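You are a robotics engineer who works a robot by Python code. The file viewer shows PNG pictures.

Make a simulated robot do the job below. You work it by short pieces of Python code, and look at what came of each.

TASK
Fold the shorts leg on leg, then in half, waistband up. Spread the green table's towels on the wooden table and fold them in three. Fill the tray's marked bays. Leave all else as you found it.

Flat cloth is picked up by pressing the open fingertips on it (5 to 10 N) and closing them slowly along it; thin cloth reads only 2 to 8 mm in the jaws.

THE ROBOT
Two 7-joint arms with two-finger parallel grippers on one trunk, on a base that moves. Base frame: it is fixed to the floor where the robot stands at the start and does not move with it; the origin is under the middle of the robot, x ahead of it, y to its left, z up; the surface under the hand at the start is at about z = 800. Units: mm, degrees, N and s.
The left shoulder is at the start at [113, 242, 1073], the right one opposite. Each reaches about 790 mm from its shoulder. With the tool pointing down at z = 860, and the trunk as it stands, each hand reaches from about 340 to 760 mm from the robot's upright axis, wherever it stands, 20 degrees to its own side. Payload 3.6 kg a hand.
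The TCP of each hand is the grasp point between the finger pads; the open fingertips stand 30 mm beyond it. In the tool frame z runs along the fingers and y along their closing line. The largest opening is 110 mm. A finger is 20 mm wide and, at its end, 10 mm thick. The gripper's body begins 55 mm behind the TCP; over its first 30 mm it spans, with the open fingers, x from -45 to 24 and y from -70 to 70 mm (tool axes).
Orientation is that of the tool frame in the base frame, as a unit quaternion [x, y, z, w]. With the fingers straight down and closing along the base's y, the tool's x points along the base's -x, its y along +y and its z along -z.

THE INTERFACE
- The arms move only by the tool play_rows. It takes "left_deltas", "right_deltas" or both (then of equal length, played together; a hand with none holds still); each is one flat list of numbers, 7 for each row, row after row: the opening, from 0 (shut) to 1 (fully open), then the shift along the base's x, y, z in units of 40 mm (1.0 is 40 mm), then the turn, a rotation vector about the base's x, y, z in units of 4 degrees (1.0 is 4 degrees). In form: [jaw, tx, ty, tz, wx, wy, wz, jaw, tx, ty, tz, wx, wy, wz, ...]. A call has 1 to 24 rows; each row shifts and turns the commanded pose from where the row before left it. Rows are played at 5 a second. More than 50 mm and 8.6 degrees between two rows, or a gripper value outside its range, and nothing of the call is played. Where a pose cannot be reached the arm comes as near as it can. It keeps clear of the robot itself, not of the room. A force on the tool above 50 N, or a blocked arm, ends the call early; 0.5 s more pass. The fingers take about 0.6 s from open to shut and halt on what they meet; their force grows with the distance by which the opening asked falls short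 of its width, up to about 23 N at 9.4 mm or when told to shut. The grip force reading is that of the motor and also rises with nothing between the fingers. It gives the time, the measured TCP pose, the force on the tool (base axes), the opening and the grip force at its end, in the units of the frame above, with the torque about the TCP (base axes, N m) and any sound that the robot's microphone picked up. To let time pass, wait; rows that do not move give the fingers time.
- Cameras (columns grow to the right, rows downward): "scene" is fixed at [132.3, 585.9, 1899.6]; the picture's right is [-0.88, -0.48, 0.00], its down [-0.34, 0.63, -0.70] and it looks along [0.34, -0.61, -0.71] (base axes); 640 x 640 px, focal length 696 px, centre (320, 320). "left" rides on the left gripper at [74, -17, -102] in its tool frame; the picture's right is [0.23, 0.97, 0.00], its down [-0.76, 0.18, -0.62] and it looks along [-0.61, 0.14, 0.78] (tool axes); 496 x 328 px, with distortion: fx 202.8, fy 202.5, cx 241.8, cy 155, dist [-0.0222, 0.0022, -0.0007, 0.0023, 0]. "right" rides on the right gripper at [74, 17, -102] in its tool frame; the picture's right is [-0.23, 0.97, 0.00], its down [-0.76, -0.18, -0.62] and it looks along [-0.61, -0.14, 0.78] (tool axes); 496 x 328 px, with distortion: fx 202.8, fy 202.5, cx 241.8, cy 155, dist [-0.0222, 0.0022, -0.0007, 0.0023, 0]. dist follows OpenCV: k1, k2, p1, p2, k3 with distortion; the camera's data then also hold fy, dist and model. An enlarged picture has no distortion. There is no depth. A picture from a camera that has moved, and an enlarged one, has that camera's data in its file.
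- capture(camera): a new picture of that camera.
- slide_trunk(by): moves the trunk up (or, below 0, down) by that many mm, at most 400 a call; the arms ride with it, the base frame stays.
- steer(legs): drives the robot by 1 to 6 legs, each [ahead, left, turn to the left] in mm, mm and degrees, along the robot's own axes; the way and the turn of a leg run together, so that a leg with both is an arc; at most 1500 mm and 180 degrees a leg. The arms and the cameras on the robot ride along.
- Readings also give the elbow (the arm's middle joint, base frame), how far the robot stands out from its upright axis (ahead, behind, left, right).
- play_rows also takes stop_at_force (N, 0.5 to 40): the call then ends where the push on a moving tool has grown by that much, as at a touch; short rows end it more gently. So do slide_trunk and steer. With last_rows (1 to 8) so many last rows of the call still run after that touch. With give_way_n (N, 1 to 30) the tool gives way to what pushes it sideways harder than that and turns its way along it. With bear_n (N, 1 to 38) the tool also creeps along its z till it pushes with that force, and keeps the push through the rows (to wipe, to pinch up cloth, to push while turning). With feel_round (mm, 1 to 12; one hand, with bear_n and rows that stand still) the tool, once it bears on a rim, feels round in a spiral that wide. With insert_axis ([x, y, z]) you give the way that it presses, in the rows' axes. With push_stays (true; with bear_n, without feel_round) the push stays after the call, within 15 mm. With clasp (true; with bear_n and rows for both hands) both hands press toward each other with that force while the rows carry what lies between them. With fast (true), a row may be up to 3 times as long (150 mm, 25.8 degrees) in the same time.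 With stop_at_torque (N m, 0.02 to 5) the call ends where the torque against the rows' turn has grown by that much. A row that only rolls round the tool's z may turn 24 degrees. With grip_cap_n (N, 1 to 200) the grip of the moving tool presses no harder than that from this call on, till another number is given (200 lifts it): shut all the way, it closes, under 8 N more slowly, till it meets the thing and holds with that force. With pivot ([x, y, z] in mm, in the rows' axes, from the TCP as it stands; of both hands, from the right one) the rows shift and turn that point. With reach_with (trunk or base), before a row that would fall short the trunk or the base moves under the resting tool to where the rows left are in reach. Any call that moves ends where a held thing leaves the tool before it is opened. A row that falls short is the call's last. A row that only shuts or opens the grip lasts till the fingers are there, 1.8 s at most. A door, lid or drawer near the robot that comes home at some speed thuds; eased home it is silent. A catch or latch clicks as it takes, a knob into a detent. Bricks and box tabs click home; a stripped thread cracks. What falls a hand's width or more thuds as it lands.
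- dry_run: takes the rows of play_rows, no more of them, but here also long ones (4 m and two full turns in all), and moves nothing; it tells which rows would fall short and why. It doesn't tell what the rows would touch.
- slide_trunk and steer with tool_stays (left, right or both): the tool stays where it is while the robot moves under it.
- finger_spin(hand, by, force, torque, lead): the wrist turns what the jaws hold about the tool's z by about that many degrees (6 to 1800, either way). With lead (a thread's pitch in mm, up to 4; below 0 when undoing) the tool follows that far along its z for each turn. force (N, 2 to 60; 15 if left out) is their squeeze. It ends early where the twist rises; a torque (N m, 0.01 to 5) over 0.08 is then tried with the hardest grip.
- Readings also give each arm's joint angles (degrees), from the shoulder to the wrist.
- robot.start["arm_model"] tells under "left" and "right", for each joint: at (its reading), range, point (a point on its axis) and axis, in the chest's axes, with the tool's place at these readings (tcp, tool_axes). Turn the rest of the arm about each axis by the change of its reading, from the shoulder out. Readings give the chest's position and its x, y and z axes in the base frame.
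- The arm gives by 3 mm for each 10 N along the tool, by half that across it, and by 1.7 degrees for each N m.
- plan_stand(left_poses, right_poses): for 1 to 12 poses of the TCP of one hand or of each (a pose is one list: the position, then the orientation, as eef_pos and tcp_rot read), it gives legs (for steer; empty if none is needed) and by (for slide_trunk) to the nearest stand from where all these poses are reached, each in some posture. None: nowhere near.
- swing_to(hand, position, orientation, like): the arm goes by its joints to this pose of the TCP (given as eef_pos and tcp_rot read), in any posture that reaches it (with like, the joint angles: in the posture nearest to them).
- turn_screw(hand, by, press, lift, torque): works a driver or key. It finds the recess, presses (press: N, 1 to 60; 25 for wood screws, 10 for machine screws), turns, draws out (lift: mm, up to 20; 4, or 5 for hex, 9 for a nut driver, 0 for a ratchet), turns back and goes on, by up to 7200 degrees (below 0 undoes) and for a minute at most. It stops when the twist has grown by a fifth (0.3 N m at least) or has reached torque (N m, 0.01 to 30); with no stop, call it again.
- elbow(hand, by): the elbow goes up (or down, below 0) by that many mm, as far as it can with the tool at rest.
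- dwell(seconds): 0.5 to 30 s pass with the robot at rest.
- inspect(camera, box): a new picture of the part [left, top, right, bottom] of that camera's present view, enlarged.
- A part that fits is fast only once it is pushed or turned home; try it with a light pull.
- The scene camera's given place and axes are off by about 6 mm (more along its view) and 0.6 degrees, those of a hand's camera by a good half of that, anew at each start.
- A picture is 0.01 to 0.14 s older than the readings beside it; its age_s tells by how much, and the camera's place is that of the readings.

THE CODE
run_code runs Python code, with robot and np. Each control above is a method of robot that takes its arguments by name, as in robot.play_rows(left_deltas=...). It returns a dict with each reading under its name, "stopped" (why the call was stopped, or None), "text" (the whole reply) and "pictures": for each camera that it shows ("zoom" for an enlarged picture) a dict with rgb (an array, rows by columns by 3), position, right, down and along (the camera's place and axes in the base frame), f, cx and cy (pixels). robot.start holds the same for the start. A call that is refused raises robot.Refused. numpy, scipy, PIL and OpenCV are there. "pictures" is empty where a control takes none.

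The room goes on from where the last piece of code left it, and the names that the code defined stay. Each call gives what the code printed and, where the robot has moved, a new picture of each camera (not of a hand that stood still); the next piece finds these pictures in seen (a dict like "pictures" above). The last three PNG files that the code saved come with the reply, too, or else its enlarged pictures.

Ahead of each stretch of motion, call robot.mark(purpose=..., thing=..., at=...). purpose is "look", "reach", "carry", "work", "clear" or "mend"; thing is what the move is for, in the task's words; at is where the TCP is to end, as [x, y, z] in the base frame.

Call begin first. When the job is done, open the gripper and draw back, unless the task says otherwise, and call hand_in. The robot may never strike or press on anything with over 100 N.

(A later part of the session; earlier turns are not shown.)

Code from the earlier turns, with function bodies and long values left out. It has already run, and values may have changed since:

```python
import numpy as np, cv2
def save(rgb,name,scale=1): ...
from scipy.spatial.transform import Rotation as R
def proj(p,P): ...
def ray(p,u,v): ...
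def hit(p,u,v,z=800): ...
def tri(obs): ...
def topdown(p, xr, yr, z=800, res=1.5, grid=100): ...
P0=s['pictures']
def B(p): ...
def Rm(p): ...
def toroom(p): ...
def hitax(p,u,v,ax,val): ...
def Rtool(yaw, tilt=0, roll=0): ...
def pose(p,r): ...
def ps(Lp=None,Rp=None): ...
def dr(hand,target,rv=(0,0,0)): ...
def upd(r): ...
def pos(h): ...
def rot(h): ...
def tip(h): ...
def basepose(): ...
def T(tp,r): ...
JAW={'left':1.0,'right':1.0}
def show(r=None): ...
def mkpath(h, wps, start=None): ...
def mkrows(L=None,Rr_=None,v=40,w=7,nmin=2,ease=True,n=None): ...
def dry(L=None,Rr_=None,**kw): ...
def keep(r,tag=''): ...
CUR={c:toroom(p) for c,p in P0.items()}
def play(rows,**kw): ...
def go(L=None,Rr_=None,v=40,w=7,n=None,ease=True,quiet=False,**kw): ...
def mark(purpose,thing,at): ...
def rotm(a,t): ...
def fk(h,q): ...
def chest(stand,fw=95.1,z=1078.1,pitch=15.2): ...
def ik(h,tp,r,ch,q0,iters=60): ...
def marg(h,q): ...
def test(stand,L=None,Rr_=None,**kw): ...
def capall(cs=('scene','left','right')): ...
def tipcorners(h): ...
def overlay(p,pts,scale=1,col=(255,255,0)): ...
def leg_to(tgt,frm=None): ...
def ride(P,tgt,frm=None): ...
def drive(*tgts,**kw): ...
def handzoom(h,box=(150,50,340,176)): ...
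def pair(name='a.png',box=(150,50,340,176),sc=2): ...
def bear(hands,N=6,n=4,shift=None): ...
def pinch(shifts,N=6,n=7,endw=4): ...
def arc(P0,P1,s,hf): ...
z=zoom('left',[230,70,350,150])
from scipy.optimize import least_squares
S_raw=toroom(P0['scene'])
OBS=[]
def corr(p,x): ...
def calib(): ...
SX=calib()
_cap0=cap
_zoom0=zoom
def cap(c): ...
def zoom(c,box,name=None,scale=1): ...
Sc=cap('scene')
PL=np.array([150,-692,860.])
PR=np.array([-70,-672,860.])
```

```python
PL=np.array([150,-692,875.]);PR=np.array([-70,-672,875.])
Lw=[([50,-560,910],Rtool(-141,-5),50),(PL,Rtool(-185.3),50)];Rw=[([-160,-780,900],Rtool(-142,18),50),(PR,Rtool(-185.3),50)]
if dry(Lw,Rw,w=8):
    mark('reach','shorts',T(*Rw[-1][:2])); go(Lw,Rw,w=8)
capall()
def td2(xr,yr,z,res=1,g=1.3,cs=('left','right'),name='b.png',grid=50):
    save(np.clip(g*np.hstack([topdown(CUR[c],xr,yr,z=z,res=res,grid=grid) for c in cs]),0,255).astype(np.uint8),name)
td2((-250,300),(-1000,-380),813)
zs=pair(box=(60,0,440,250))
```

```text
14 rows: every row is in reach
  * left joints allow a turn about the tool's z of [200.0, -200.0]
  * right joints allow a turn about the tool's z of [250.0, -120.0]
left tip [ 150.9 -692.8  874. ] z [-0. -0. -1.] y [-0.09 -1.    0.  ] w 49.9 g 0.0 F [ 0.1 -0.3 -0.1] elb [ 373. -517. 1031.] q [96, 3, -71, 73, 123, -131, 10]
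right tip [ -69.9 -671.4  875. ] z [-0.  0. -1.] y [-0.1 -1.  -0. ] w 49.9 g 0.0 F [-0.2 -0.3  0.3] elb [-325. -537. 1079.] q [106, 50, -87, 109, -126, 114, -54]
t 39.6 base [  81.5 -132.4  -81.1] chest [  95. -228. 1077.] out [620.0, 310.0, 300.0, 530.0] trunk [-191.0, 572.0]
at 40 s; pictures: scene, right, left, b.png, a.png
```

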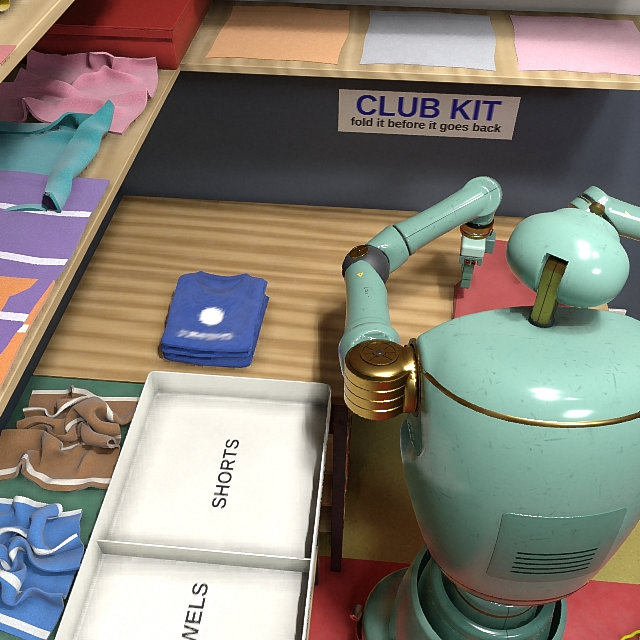

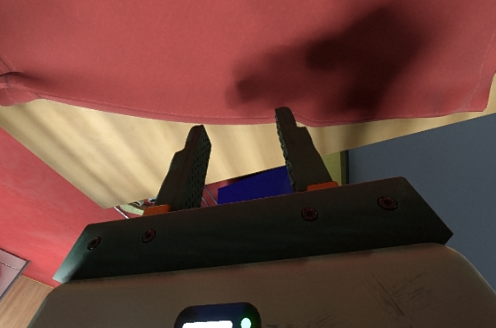

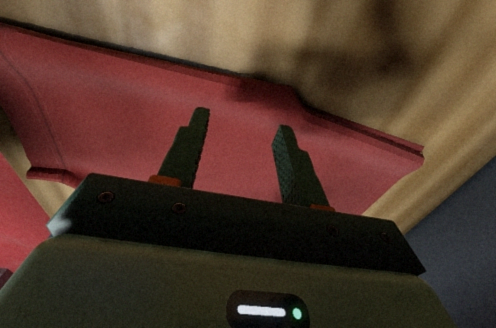

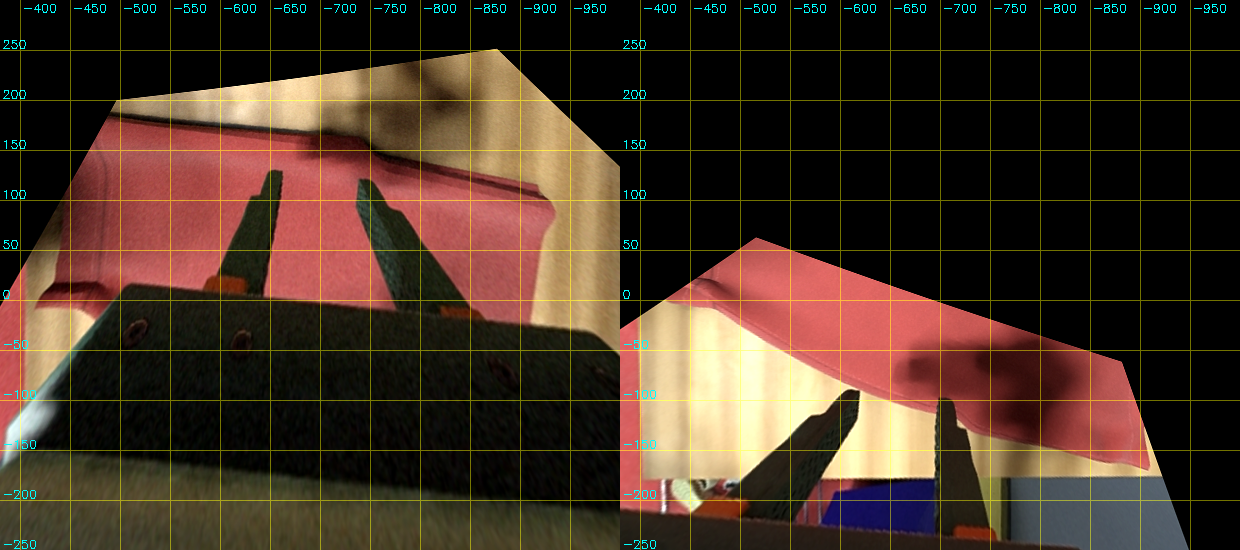

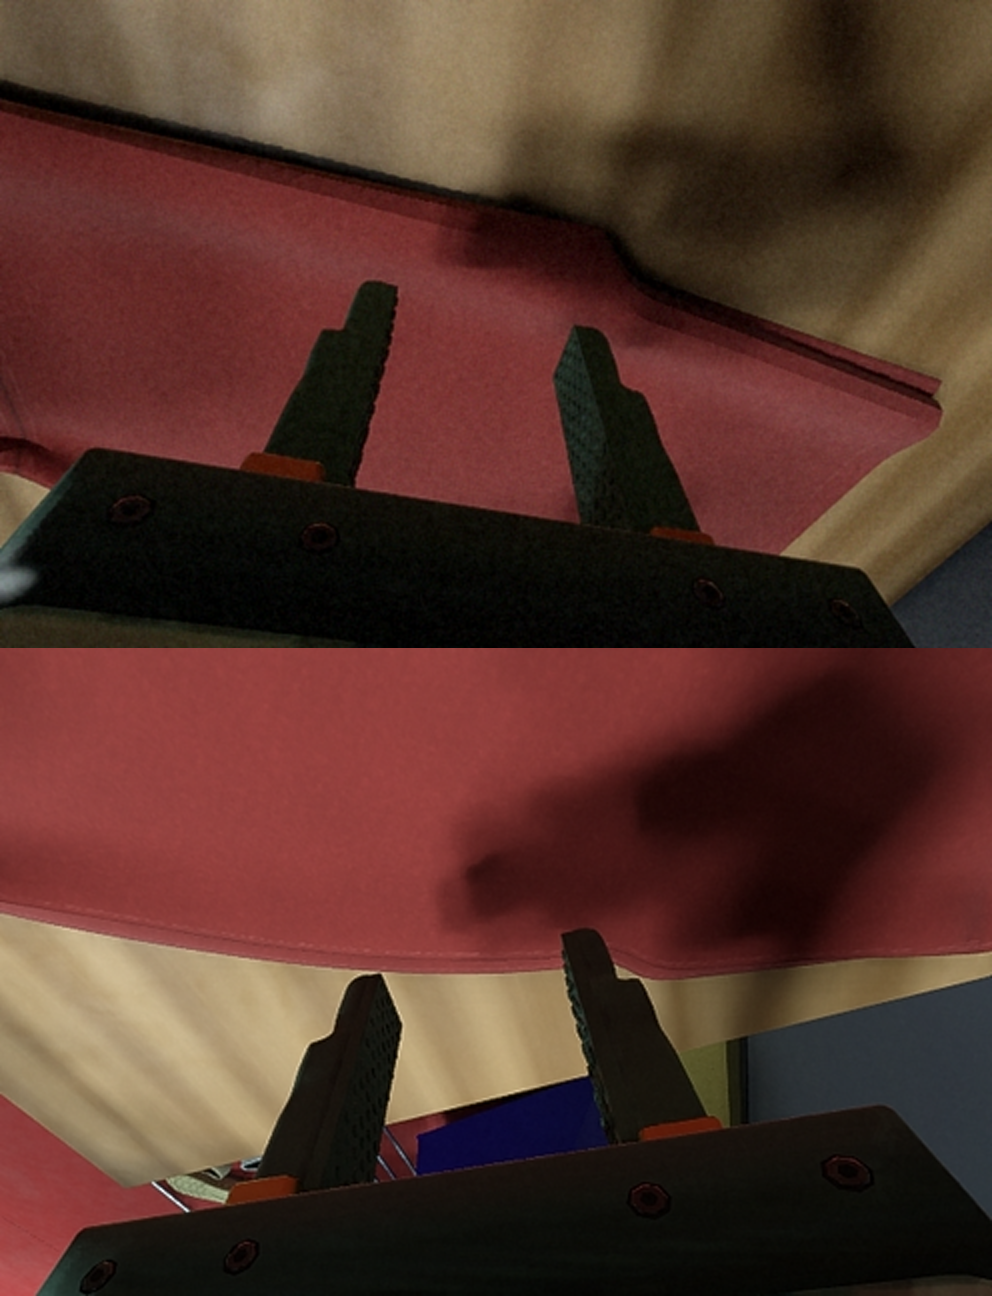

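```python
PL=np.array([143,-689,812.]);PR=np.array([-76,-670,812.])
mark('reach','shorts',T(PR,rot('right')))
go([(PL+[0,0,25],None,62),(PL,None,62)],[(PR+[0,0,25],None,62),(PR,None,62)],v=25,quiet=True)
r=bear(['left','right'],8,5); show(r)
def pinch(shifts,N=6,n=7,endw=14):
    rows={}
    for h,sv in shifts.items():
        w0=JAW[h]*110; ws=np.r_[np.linspace(w0,endw,n)[1:],0]
        a=[[w/110]+list(B(np.array(sv,float))/n/40)+[0,0,0] for w in ws]+[[0,0,0,0,0,0,0]]*1
        rows[h]=np.array(a)
    return play(rows,bear_n=N)
mark('work','shorts',pos('right'))
r=pinch({'left':[0,0,0],'right':[0,0,0]},N=8,n=7,endw=20); show(r)
zs=pair(box=(120,20,380,190))
```

```text
* left_mean force [0.13, -0.67, 3.7]
  * right_mean force [-0.15, -0.22, 4.25]
  * left joints allow a turn about the tool's z of [190.0, -210.0]
  * right joints allow a turn about the tool's z of [240.0, -130.0]
left tip [ 142.6 -688.3  807.5] z [-0.   -0.01 -1.  ] y [-0.09 -1.    0.01] w 61.9 g 0.0 F [ 0.1 -0.9  6. ] elb [ 367. -509.  986.] q [88, 2, -72, 72, 111, -125, 5]
right tip [ -75.8 -670.5  808.7] z [-0.  0. -1.] y [-0.09 -1.   -0.  ] w 62.2 g 0.0 F [-0.8  0.5  7.8] elb [-329. -532. 1046.] q [98, 51, -89, 109, -129, 106, -51]
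t 42.2 base [  81.5 -132.4  -81.1] chest [  95. -226. 1078.] out [620.0, 310.0, 300.0, 530.0] trunk [-191.0, 572.0]
  * left_mean force [-0.14, -0.49, 7.77]
  * right_mean force [0.17, -0.26, 8.07]
  * left joints allow a turn about the tool's z of [190.0, -210.0]
  * right joints allow a turn about the tool's z of [240.0, -130.0]
left tip [ 142.5 -688.   807.2] z [-0.   -0.01 -1.  ] y [-0.09 -1.    0.01] w 12.6 g 21.1 F [-2.1 -0.   7.4] elb [ 368. -508.  986.] q [87, 2, -72, 73, 111, -125, 5]
right tip [ -74.7 -670.4  809.8] z [ 0. -0. -1.] y [-0.09 -1.    0.  ] w 8.6 g 23.1 F [ 2.  -1.4  7.5] elb [-329. -532. 1046.] q [98, 51, -89, 109, -129, 106, -51]
t 45.8 base [  81.5 -132.4  -81.1] chest [  95. -227. 1078.] out [620.0, 310.0, 300.0, 530.0] trunk [-191.0, 572.0]
at 46 s; pictures: scene, right, left, a.png
```

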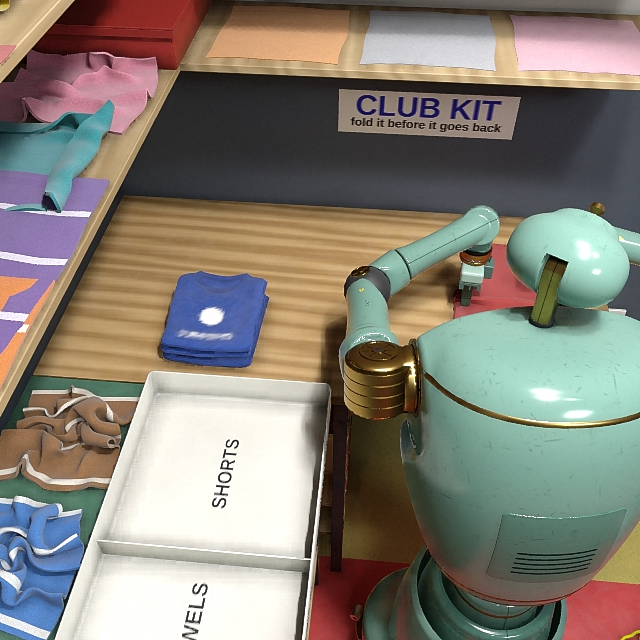

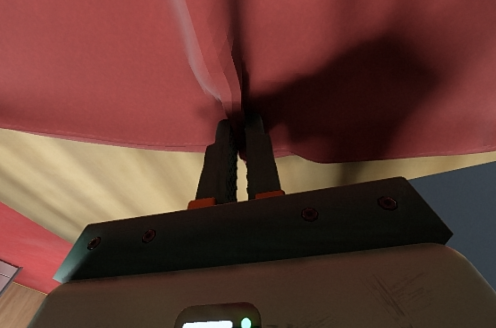

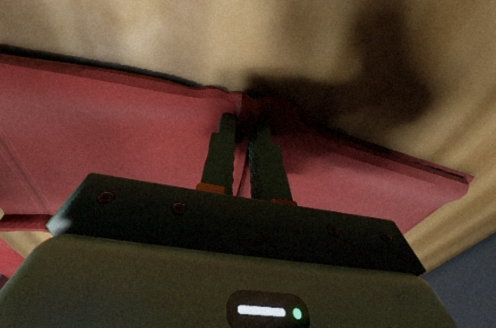

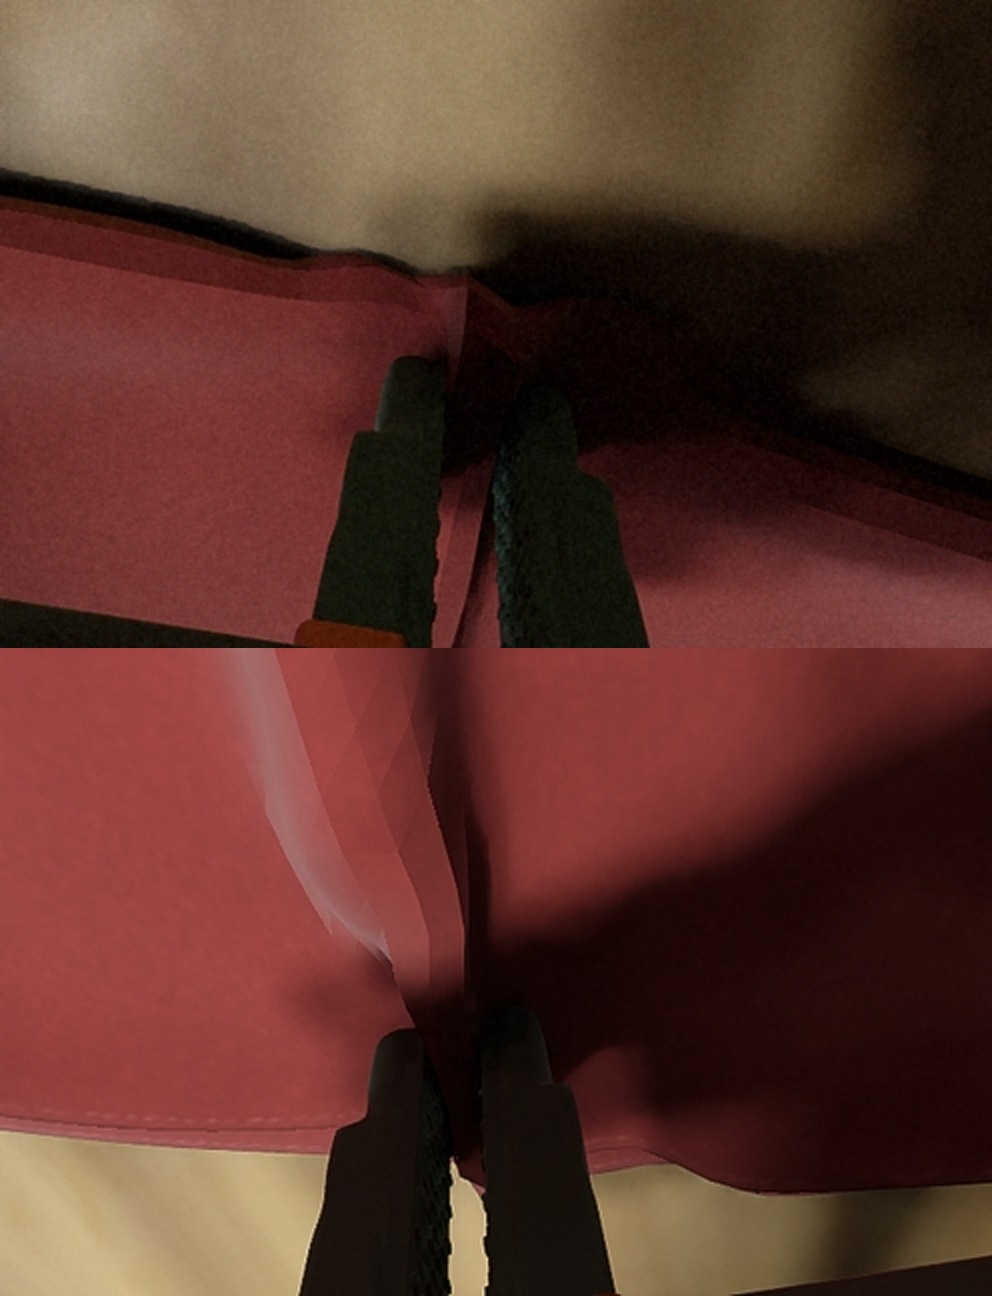

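```python
mark('work','shorts',pos('right')+[0,5,90])
go([(tip('left')+[1,5,90],None,0)],[(tip('right')+[-1,5,90],None,0)],v=25)
zs=pair(box=(20,0,480,300))
```

```text
* left joints allow a turn about the tool's z of [200.0, -200.0]
  * right joints allow a turn about the tool's z of [250.0, -120.0]
left tip [ 144.  -682.8  893.2] z [-0. -0. -1.] y [-0.09 -1.    0.  ] w 12.2 g 19.4 F [-1.6 -0.3 -0.7] elb [ 375. -519. 1049.] q [99, 3, -73, 75, 127, -131, 13]
right tip [ -75.8 -665.6  896.1] z [ 0.  0. -1.] y [-0.09 -1.   -0.  ] w 8.0 g 21.7 F [ 1.8 -0.3 -0.3] elb [-331. -531. 1090.] q [110, 52, -87, 111, -124, 117, -56]
t 47.3 base [  81.5 -132.4  -81.1] chest [  95. -228. 1078.] out [610.0, 310.0, 300.0, 530.0] trunk [-191.0, 572.0]
at 47 s; pictures: scene, right, left, a.png
```

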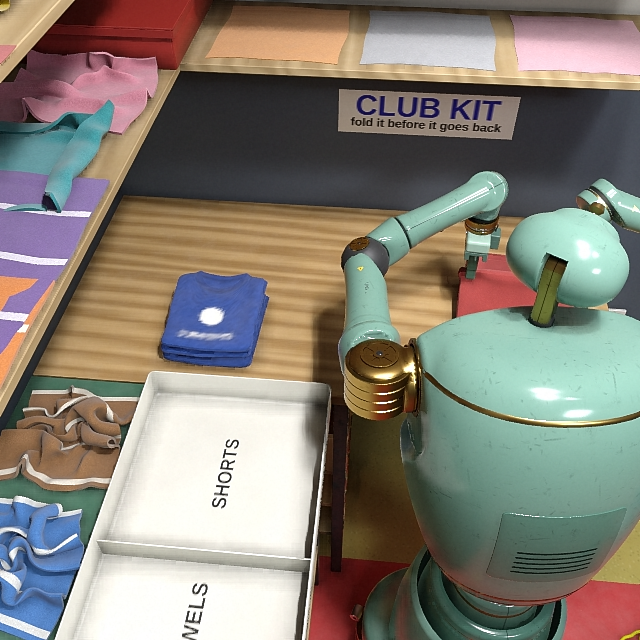

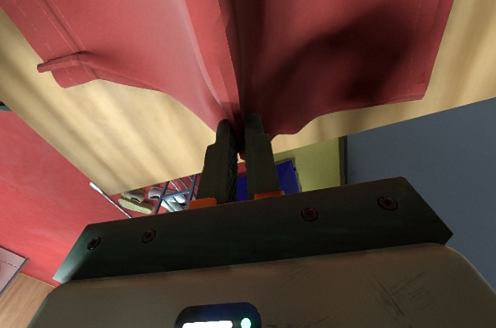

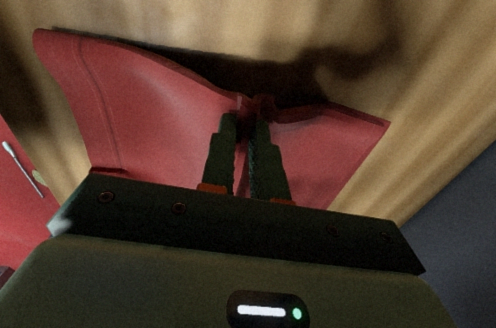

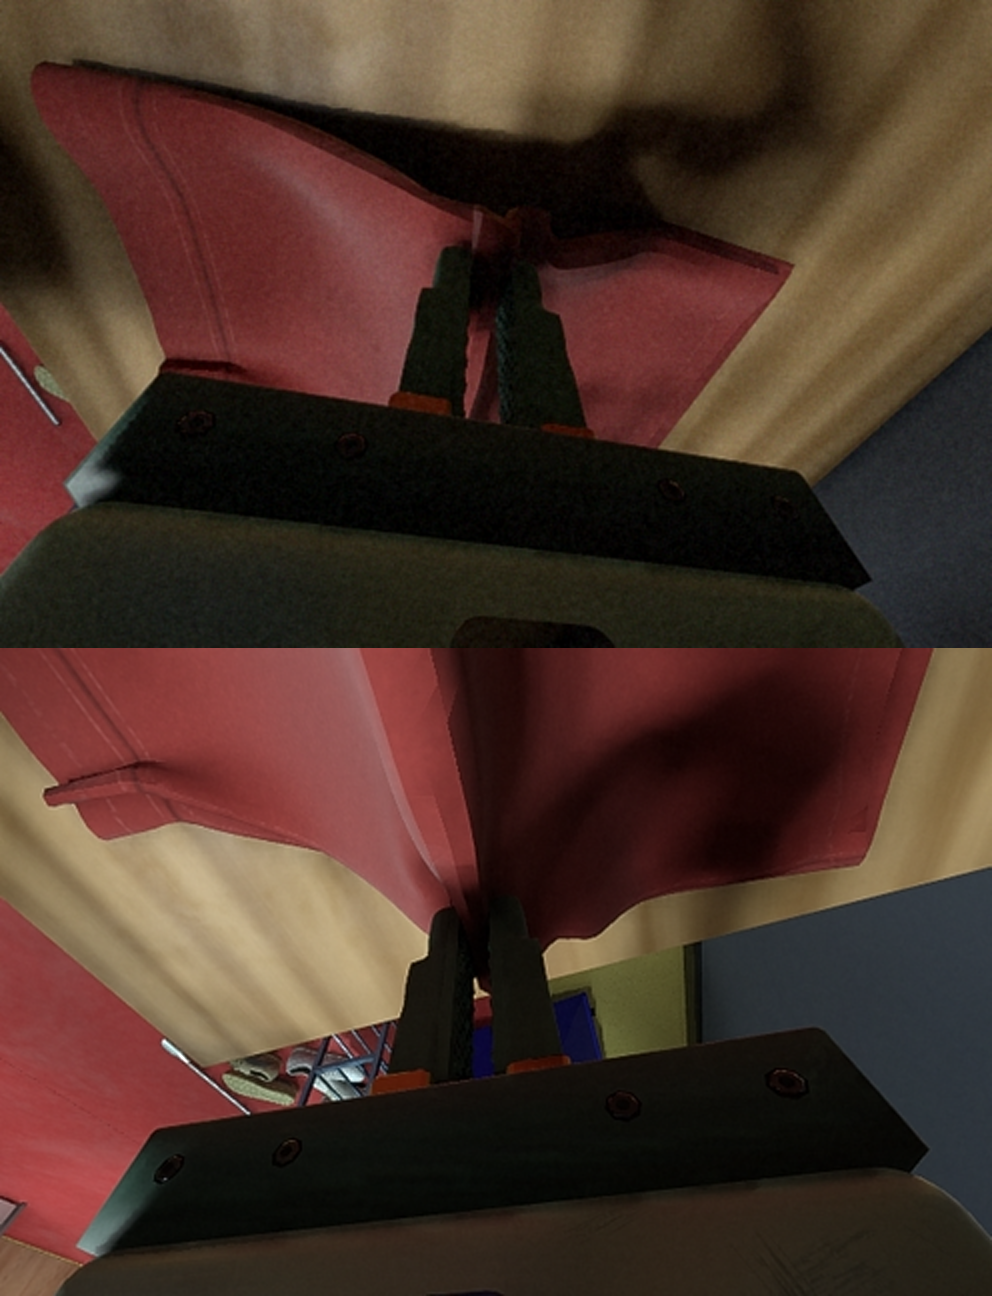

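```python
TS=(70,-150,0)   # stand at the tray
def unride(P,r,tgt):
    b=basepose(); return ride(P,b,tgt), R.from_euler('z',b[2]-tgt[2],degrees=True)*r
def rel(wps,tgt): return [(*unride(w[0],w[1],tgt),w[2] if len(w)>2 else None) for w in wps]
print(np.linalg.norm(tip('left')-tip('right')))
def layw(V,u0=490):
    return [([u0,V,1115],Rtool(-90,0,-12),0),([u0,V,1030],Rtool(-90,0,-15),0),([u0+110,V,925],Rtool(-90,0,-12),0),([715,V,832],Rtool(-90,0,0),0)]
print(Rtool(-90,0,-12).apply([0,0,1]))
Lw=[([148,-670,990],None,0)]+rel(layw(-57),TS); Rw=[([-71,-655,990],None,0)]+rel(layw(-277),TS)
for w in Lw+Rw: print(np.round(w[0]))
dry(Lw[:2],Rw[:2]); dry(Lw,Rw)
```

```text
220.5624066145029
[-2.07911691e-01 -2.77555756e-17 -9.78147601e-01]
[ 148 -670  990]
[ 238. -533. 1115.]
[ 238. -533. 1030.]
[ 255. -642.  925.]
[ 273. -755.  832.]
[ -71 -655  990]
[  21. -567. 1115.]
[  21. -567. 1030.]
[  38. -676.  925.]
[  56. -789.  832.]
10 rows: left hand would fall short: row 6, 7, 8, 9, 10 (row 6: joint 5 at its end (1 is at the shoulder); short by 5.0 mm and 1.0 degrees; another posture of the arm reaches the last pose; with reach_with the robot looks for a place from which the rows are in reach)
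21 rows: left hand would fall short: row 6, 7, 8, 9, 20, 21 (row 6: joint 5 at its end (1 is at the shoulder); short by 9.0 mm and 1.0 degrees; another posture of the arm reaches the last pose; with reach_with the robot looks for a place from which the rows are in reach)
at 47 s; pictures: scene
```

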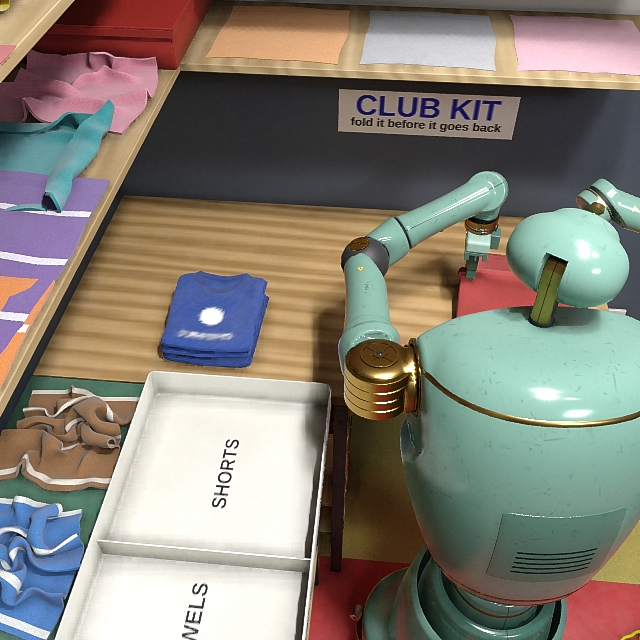

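```python
for (P,rl,tl) in[([490,-57,1015],-15,0),([490,-57,1015],0,0),([490,-57,1015],-10,12),([600,-57,920],-12,0),([715,-57,832],0,0)]:
    test(TS,(P,Rtool(-90,tl,rl)),([P[0],-277,P[2]],Rtool(-90,0,rl)))
for tl,rl in[(0,-15),(0,-5),(10,-10)]:
    def lw(V,t): return [([490,V,1015],Rtool(-90,t,rl),0),([600,V,915],Rtool(-90,t/2,rl),0),([712,V,832],Rtool(-90,0,0),0)]
    dry(rel(lw(-57,tl),TS)[:1],rel(lw(-277,0),TS)[:1]); dry(rel(lw(-57,tl),TS),rel(lw(-277,0),TS))
```

```text
(70, -150, 0) l err 39 m((2.0), 5) q[134, 28, -97, 102, 162, -117, 23] elb [ 439.  211. 1210.] | r err 0 m((37.0), 6) q[128, 34, -89, 105, -99, 127, -60] elb [ 438. -541. 1178.]
(70, -150, 0) l err 0 m((8.0), 5) q[130, 31, -87, 114, 156, -117, 34] elb [ 439.  225. 1195.] | r err 0 m((27.0), 4) q[128, 37, -84, 117, -107, 122, -49] elb [ 429. -555. 1180.]
(70, -150, 0) l err 0 m((4.0), 5) q[120, 36, -79, 110, 160, -116, 27] elb [ 442.  253. 1147.] | r err 0 m((35.0), 4) q[128, 35, -87, 109, -102, 125, -56] elb [ 435. -546. 1178.]
(70, -150, 0) l err 0 m((14.0), 5) q[112, 22, -88, 83, 150, -125, 17] elb [ 482.  180. 1107.] | r err 0 m((45.0), 6) q[117, 27, -96, 86, -109, 119, -71] elb [ 470. -507. 1130.]
(70, -150, 0) l err 0 m((34.0), 2) q[94, 11, -71, 59, 113, -121, -4] elb [ 491.  124. 1021.] | r err 0 m((40.0), 2) q[106, 17, -97, 62, -118, 102, -77] elb [ 490. -458. 1077.]
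8 rows: left hand would fall short: row 7, 8 (row 7: joint 5 at its end (1 is at the shoulder); short by 21.0 mm and 2.0 degrees; another posture of the arm reaches the last pose; with reach_with the robot looks for a place from which the rows are in reach)
17 rows: left hand would fall short: row 6, 7 (row 6: joint 5 at its end (1 is at the shoulder); short by 8.0 mm and 1.0 degrees; another posture of the arm reaches the last pose; with reach_with the robot looks for a place from which the rows are in reach)
8 rows: every row is in reach
18 rows: every row is in reach
8 rows: every row is in reach
18 rows: every row is in reach
at 47 s; pictures: scene
```

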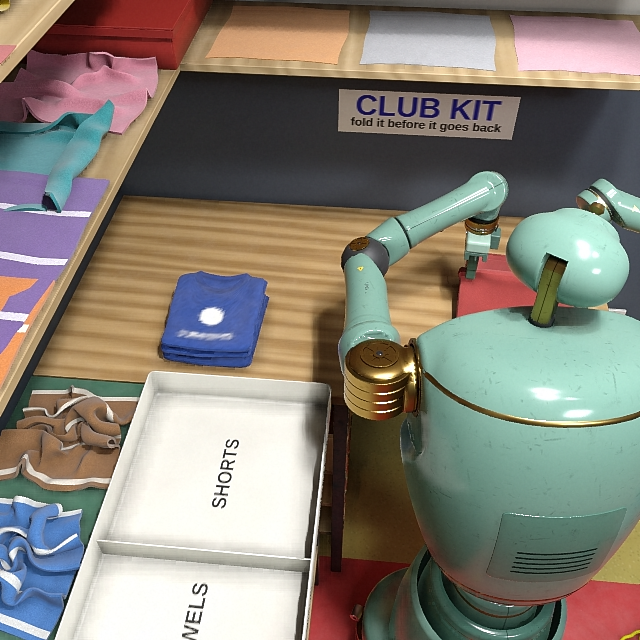

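```python
def trunk(by,**kw):
    r=upd(robot.slide_trunk(by=by,**kw)); show(r); return r
mark('work','shorts',pos('right')+[0,0,100])
trunk(100)
Lw=[([152,-660,1060],None,0)]+rel([([490,-57,1115],Rtool(-90,0,-4),0)],TS); Rw=[([-67,-648,1060],None,0)]+rel([([490,-277,1115],Rtool(-90,0,-4),0)],TS)
if dry(Lw,Rw,v=30):
    mark('work','shorts',T(*Rw[-1][:2])); go(Lw,Rw,v=30)
zs=pair(box=(20,0,480,300))
```

```text
left tip [ 143.7 -684.9  991.3] z [-0. -0. -1.] y [-0.09 -1.    0.  ] w 12.0 g 18.9 F [-1.6 -0.4 -0.9] elb [ 353. -485. 1177.] q [99, 0, -81, 62, 126, -120, -2]
right tip [ -75.8 -666.4  994.1] z [ 0.  0. -1.] y [-0.1 -1.  -0. ] w 8.0 g 21.6 F [ 1.4 -0.3 -0.3] elb [-318. -506. 1207.] q [108, 47, -94, 101, -120, 111, -58]
t 49.2 base [  81.6 -132.6  -81.1] chest [  89. -192. 1176.] out [620.0, 310.0, 300.0, 520.0] trunk [-291.0, 472.0]
10 rows: every row is in reach
  * left joints allow a turn about the tool's z of [220.0, -170.0]
  * right joints allow a turn about the tool's z of [250.0, -110.0]
left tip [ 238.7 -531.5 1116.8] z [-0.01  0.07 -1.  ] y [ 0.15 -0.99 -0.07] w 12.2 g 19.7 F [-1.  -0.9 -1.5] elb [ 494. -415. 1286.] q [122, 28, -88, 103, 159, -122, 29]
right tip [  21.1 -565.7 1116.6] z [-0.01  0.07 -1.  ] y [ 0.16 -0.99 -0.07] w 7.8 g 21.8 F [ 1.2  0.1 -1.1] elb [-253. -522. 1279.] q [121, 33, -87, 106, -108, 125, -59]
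t 51.7 base [  81.5 -132.4  -81.1] chest [  89. -190. 1177.] out [500.0, 310.0, 420.0, 450.0] trunk [-291.0, 472.0]
at 52 s; pictures: scene, right, left, a.png
```

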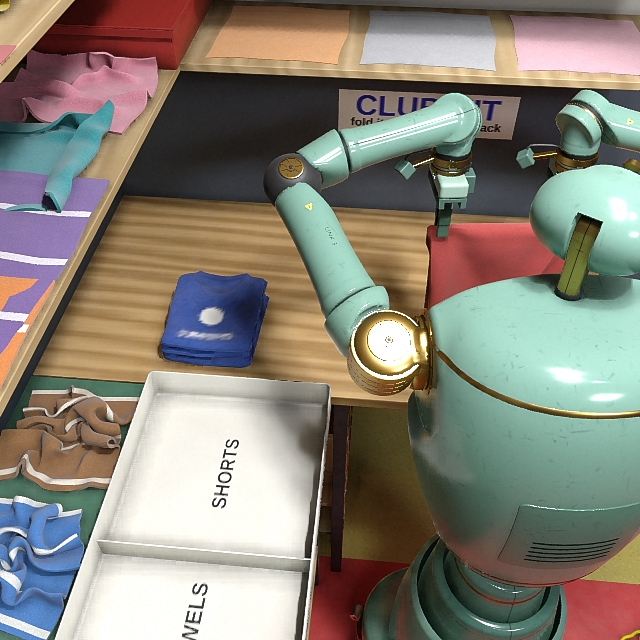

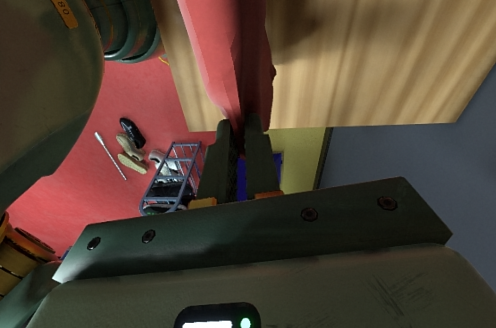

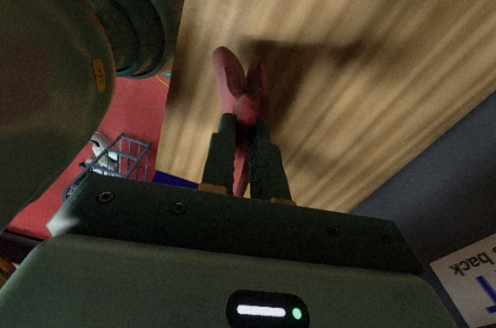

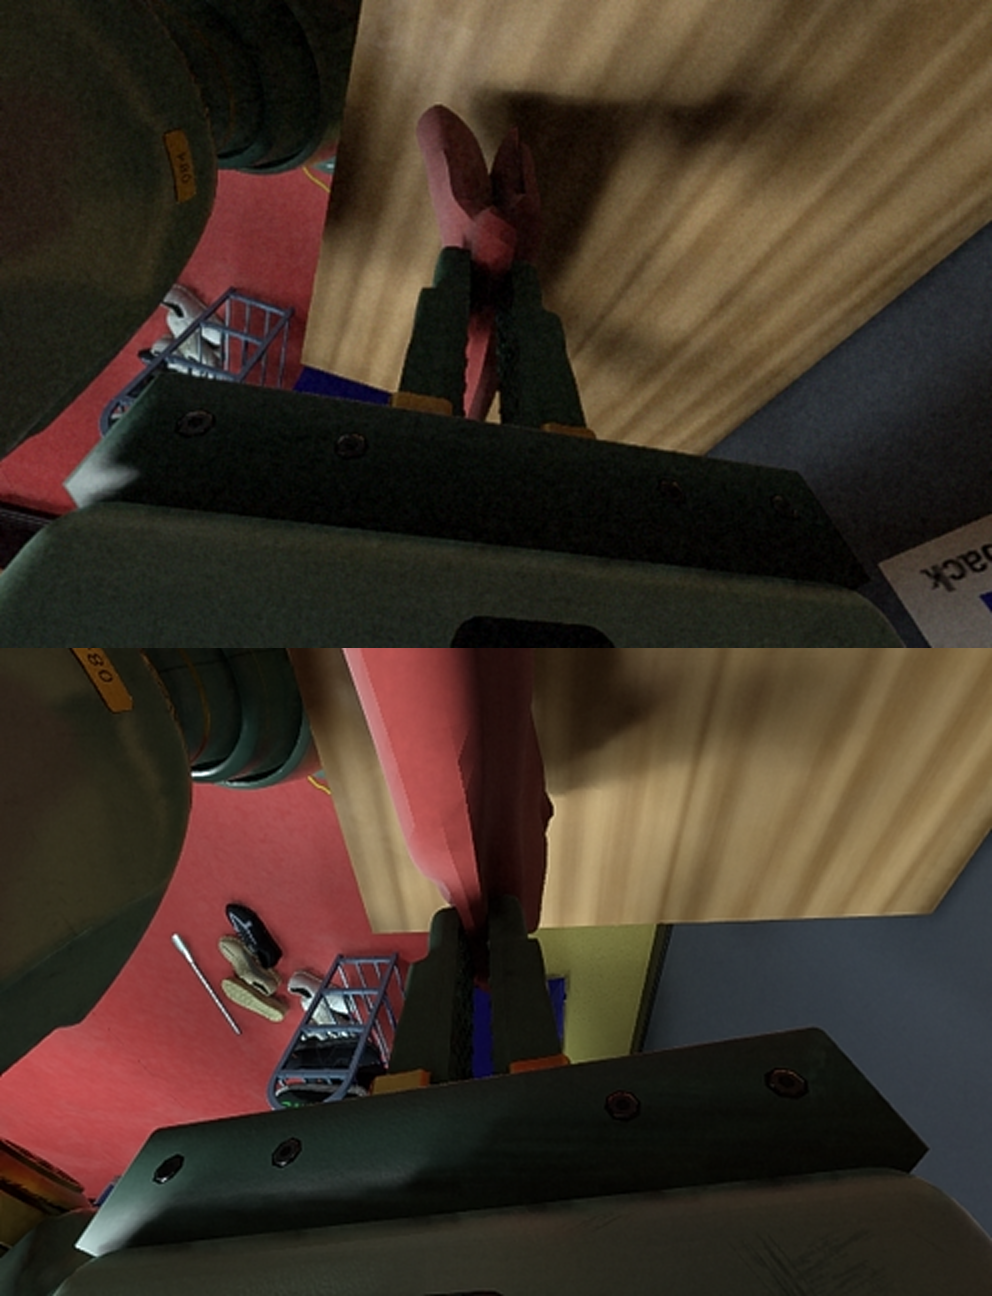

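```python
capall(); print('floor things',hit(CUR['right'],138,145,0).round(),hit(CUR['right'],123,118,0).round(),hit(CUR['right'],97,133,0).round(),hit(CUR['right'],173,143,250).round())
mark('carry','shorts',ride(pos('right'),TS))
drive(TS)
capall()
zs=pair(box=(20,0,480,300))
zoom('scene',[150,250,500,600],'c.png')
```

```text
floor things [-812.  417.    0.] [-563.  431.    0.] [-686.  714.    0.] [-619.  -24.  250.]
left tip [ 486.3  -57.1 1116.7] z [-0.08 -0.   -1.  ] y [ 1.   -0.   -0.08] w 9.6 g 21.4 F [ 0.2 -1.4 -1.2] elb [ 411.  214. 1286.] q [122, 29, -88, 103, 159, -122, 29]
right tip [ 486.9 -277.7 1116.5] z [-0.07 -0.   -1.  ] y [ 1.   -0.   -0.07] w 7.4 g 19.7 F [-0.2  0.8 -0.6] elb [ 400. -541. 1279.] q [121, 34, -87, 106, -108, 125, -59]
t 59.1 base [ 7.010e+01 -1.512e+02 -1.000e-01] chest [ 126. -152. 1176.] out [500.0, 300.0, 420.0, 450.0] trunk [-290.0, 473.0]
at 60 s; pictures: scene, right, left, a.png, c.png
```

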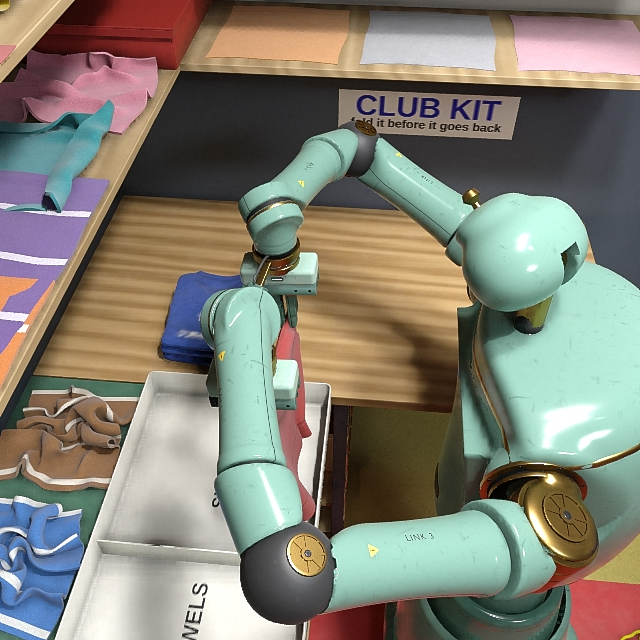

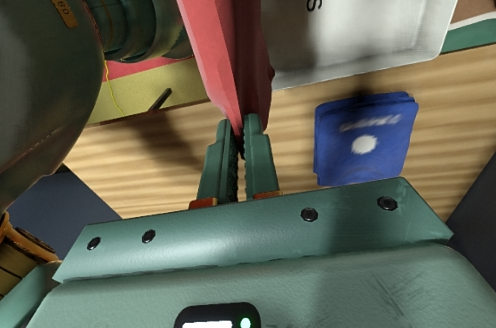

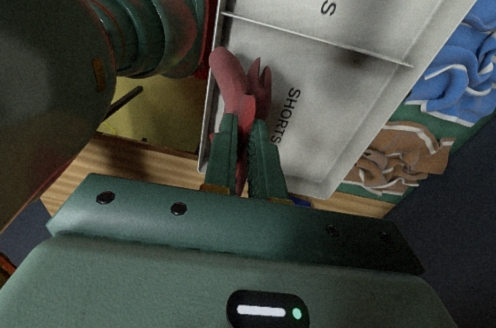

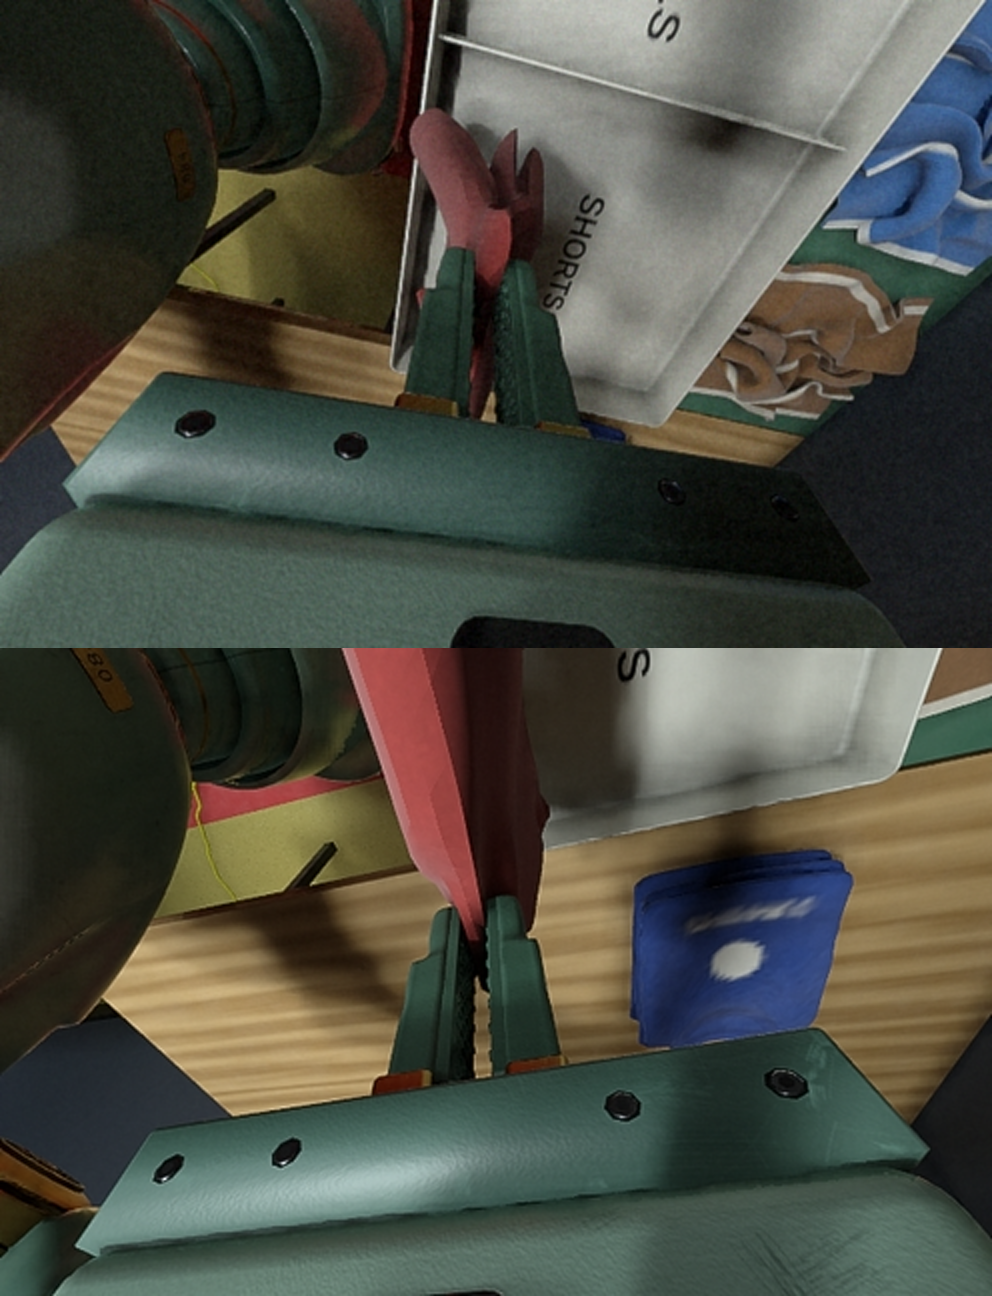

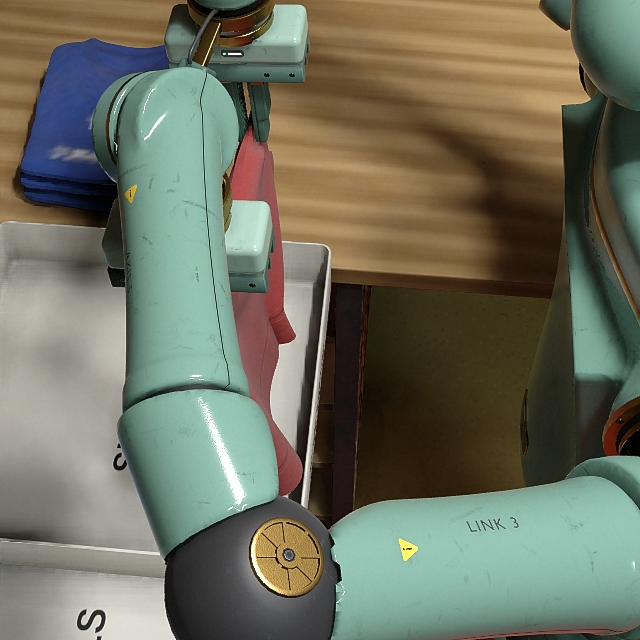

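```python
zsn=zoom('scene',[150,250,500,600])
print(tri([(zs[0],432/2,108/2),(zsn,288,494)]))
for z in(890,900): print(hit(zs[0],412/2,135/2,z).round(),hit(zs[0],515/2,130/2,z).round(),hit(zs[0],538/2,150/2,z).round(),hit(zsn,287,343,z).round())
print('divider',hit(zs[0],445/2,38/2,850).round(),hit(zs[0],845/2,149/2,850).round(),'rim',hit(zs[0],393/2,365/2,868).round(),hit(zs[0],660/2,425/2,868).round(),hit(zs[1],895/2,130/2,868).round())
td2((380,1100),(-450,250),810,cs=('left','scene'),g=1.1)
```

```text
(array([430.3945367 , -54.30884258, 901.47316755]), [array([-0.3,  0.2]), array([-0.6,  0.2])])
[417. -79. 890.] [495. -56. 890.] [517. -66. 890.] [ 450. -220.  890.]
[418. -77. 900.] [495. -54. 900.] [516. -64. 900.] [ 449. -213.  900.]
divider [426. -14. 850.] [772. -12. 850.] rim [ 422. -356.  868.] [ 778. -360.  868.] [ 785. -357.  868.]
at 60 s; pictures: b.png
```

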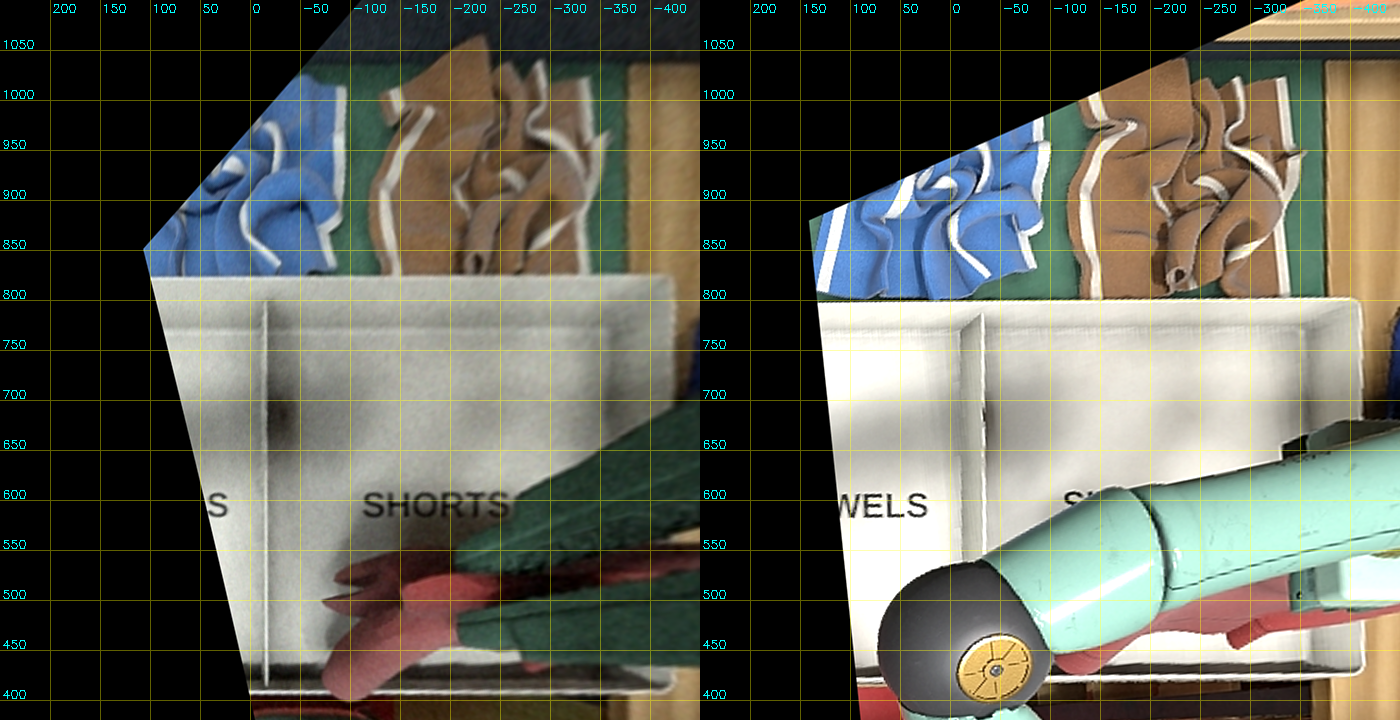

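```python
VL,VR=-57,-277
def both(wps,vl,vr,ro=-90): return ([([u,vl,z],Rtool(ro,0,rl),0) for u,z,rl in wps],[([u,vr,z],Rtool(ro,0,rl),0) for u,z,rl in wps])
mark('carry','shorts',[715,VR,862])
Lw,Rw=both([(515,1105,-3)],VL,VR); go(Lw,Rw,v=15,quiet=True)
trunk(-65)
Lw,Rw=both([(488,1028,-3),(492,1018,-3),(535,1000,-6),(610,925,-10)],VL,VR)
if dry(Lw,Rw,v=20): go(Lw,Rw,v=20)
capall(); zs=pair(box=(20,0,480,300)); zsn=zoom('scene',[100,300,400,600],'c.png')
```

```text
left tip [ 513.6  -57.2 1041.2] z [-0.05 -0.   -1.  ] y [ 1.   -0.   -0.05] w 9.6 g 21.6 F [ 0.2 -1.4 -1.7] elb [ 425.  214. 1239.] q [132, 29, -96, 104, 156, -113, 22]
right tip [ 514.2 -276.6 1041.2] z [-0.05  0.   -1.  ] y [ 1.   -0.   -0.05] w 7.4 g 19.6 F [ 0.1  0.7 -0.5] elb [ 418. -542. 1224.] q [129, 34, -93, 106, -103, 118, -56]
t 62.3 base [ 7.00e+01 -1.51e+02 -1.00e-01] chest [ 150. -151. 1109.] out [510.0, 300.0, 420.0, 450.0] trunk [-225.0, 538.0]
12 rows: every row is in reach
  * left joints allow a turn about the tool's z of [210.0, -190.0]
  * right joints allow a turn about the tool's z of [270.0, -100.0]
left tip [611.1 -56.9 923.8] z [-0.17 -0.   -0.98] y [ 0.98  0.   -0.17] w 9.4 g 20.8 F [-0.1 -1.5 -0.8] elb [ 470.  170. 1150.] q [112, 20, -98, 78, 145, -113, 5]
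right tip [ 610.7 -277.2  923.5] z [-0.18 -0.   -0.98] y [ 0.98  0.   -0.18] w 7.4 g 19.8 F [-0.3  1.1  0.3] elb [ 460. -495. 1161.] q [115, 24, -102, 81, -106, 111, -72]
t 65.2 base [ 7.00e+01 -1.51e+02 -1.00e-01] chest [ 151. -151. 1109.] out [640.0, 300.0, 390.0, 410.0] trunk [-225.0, 538.0]
at 65 s; pictures: scene, right, left, a.png, c.png
```

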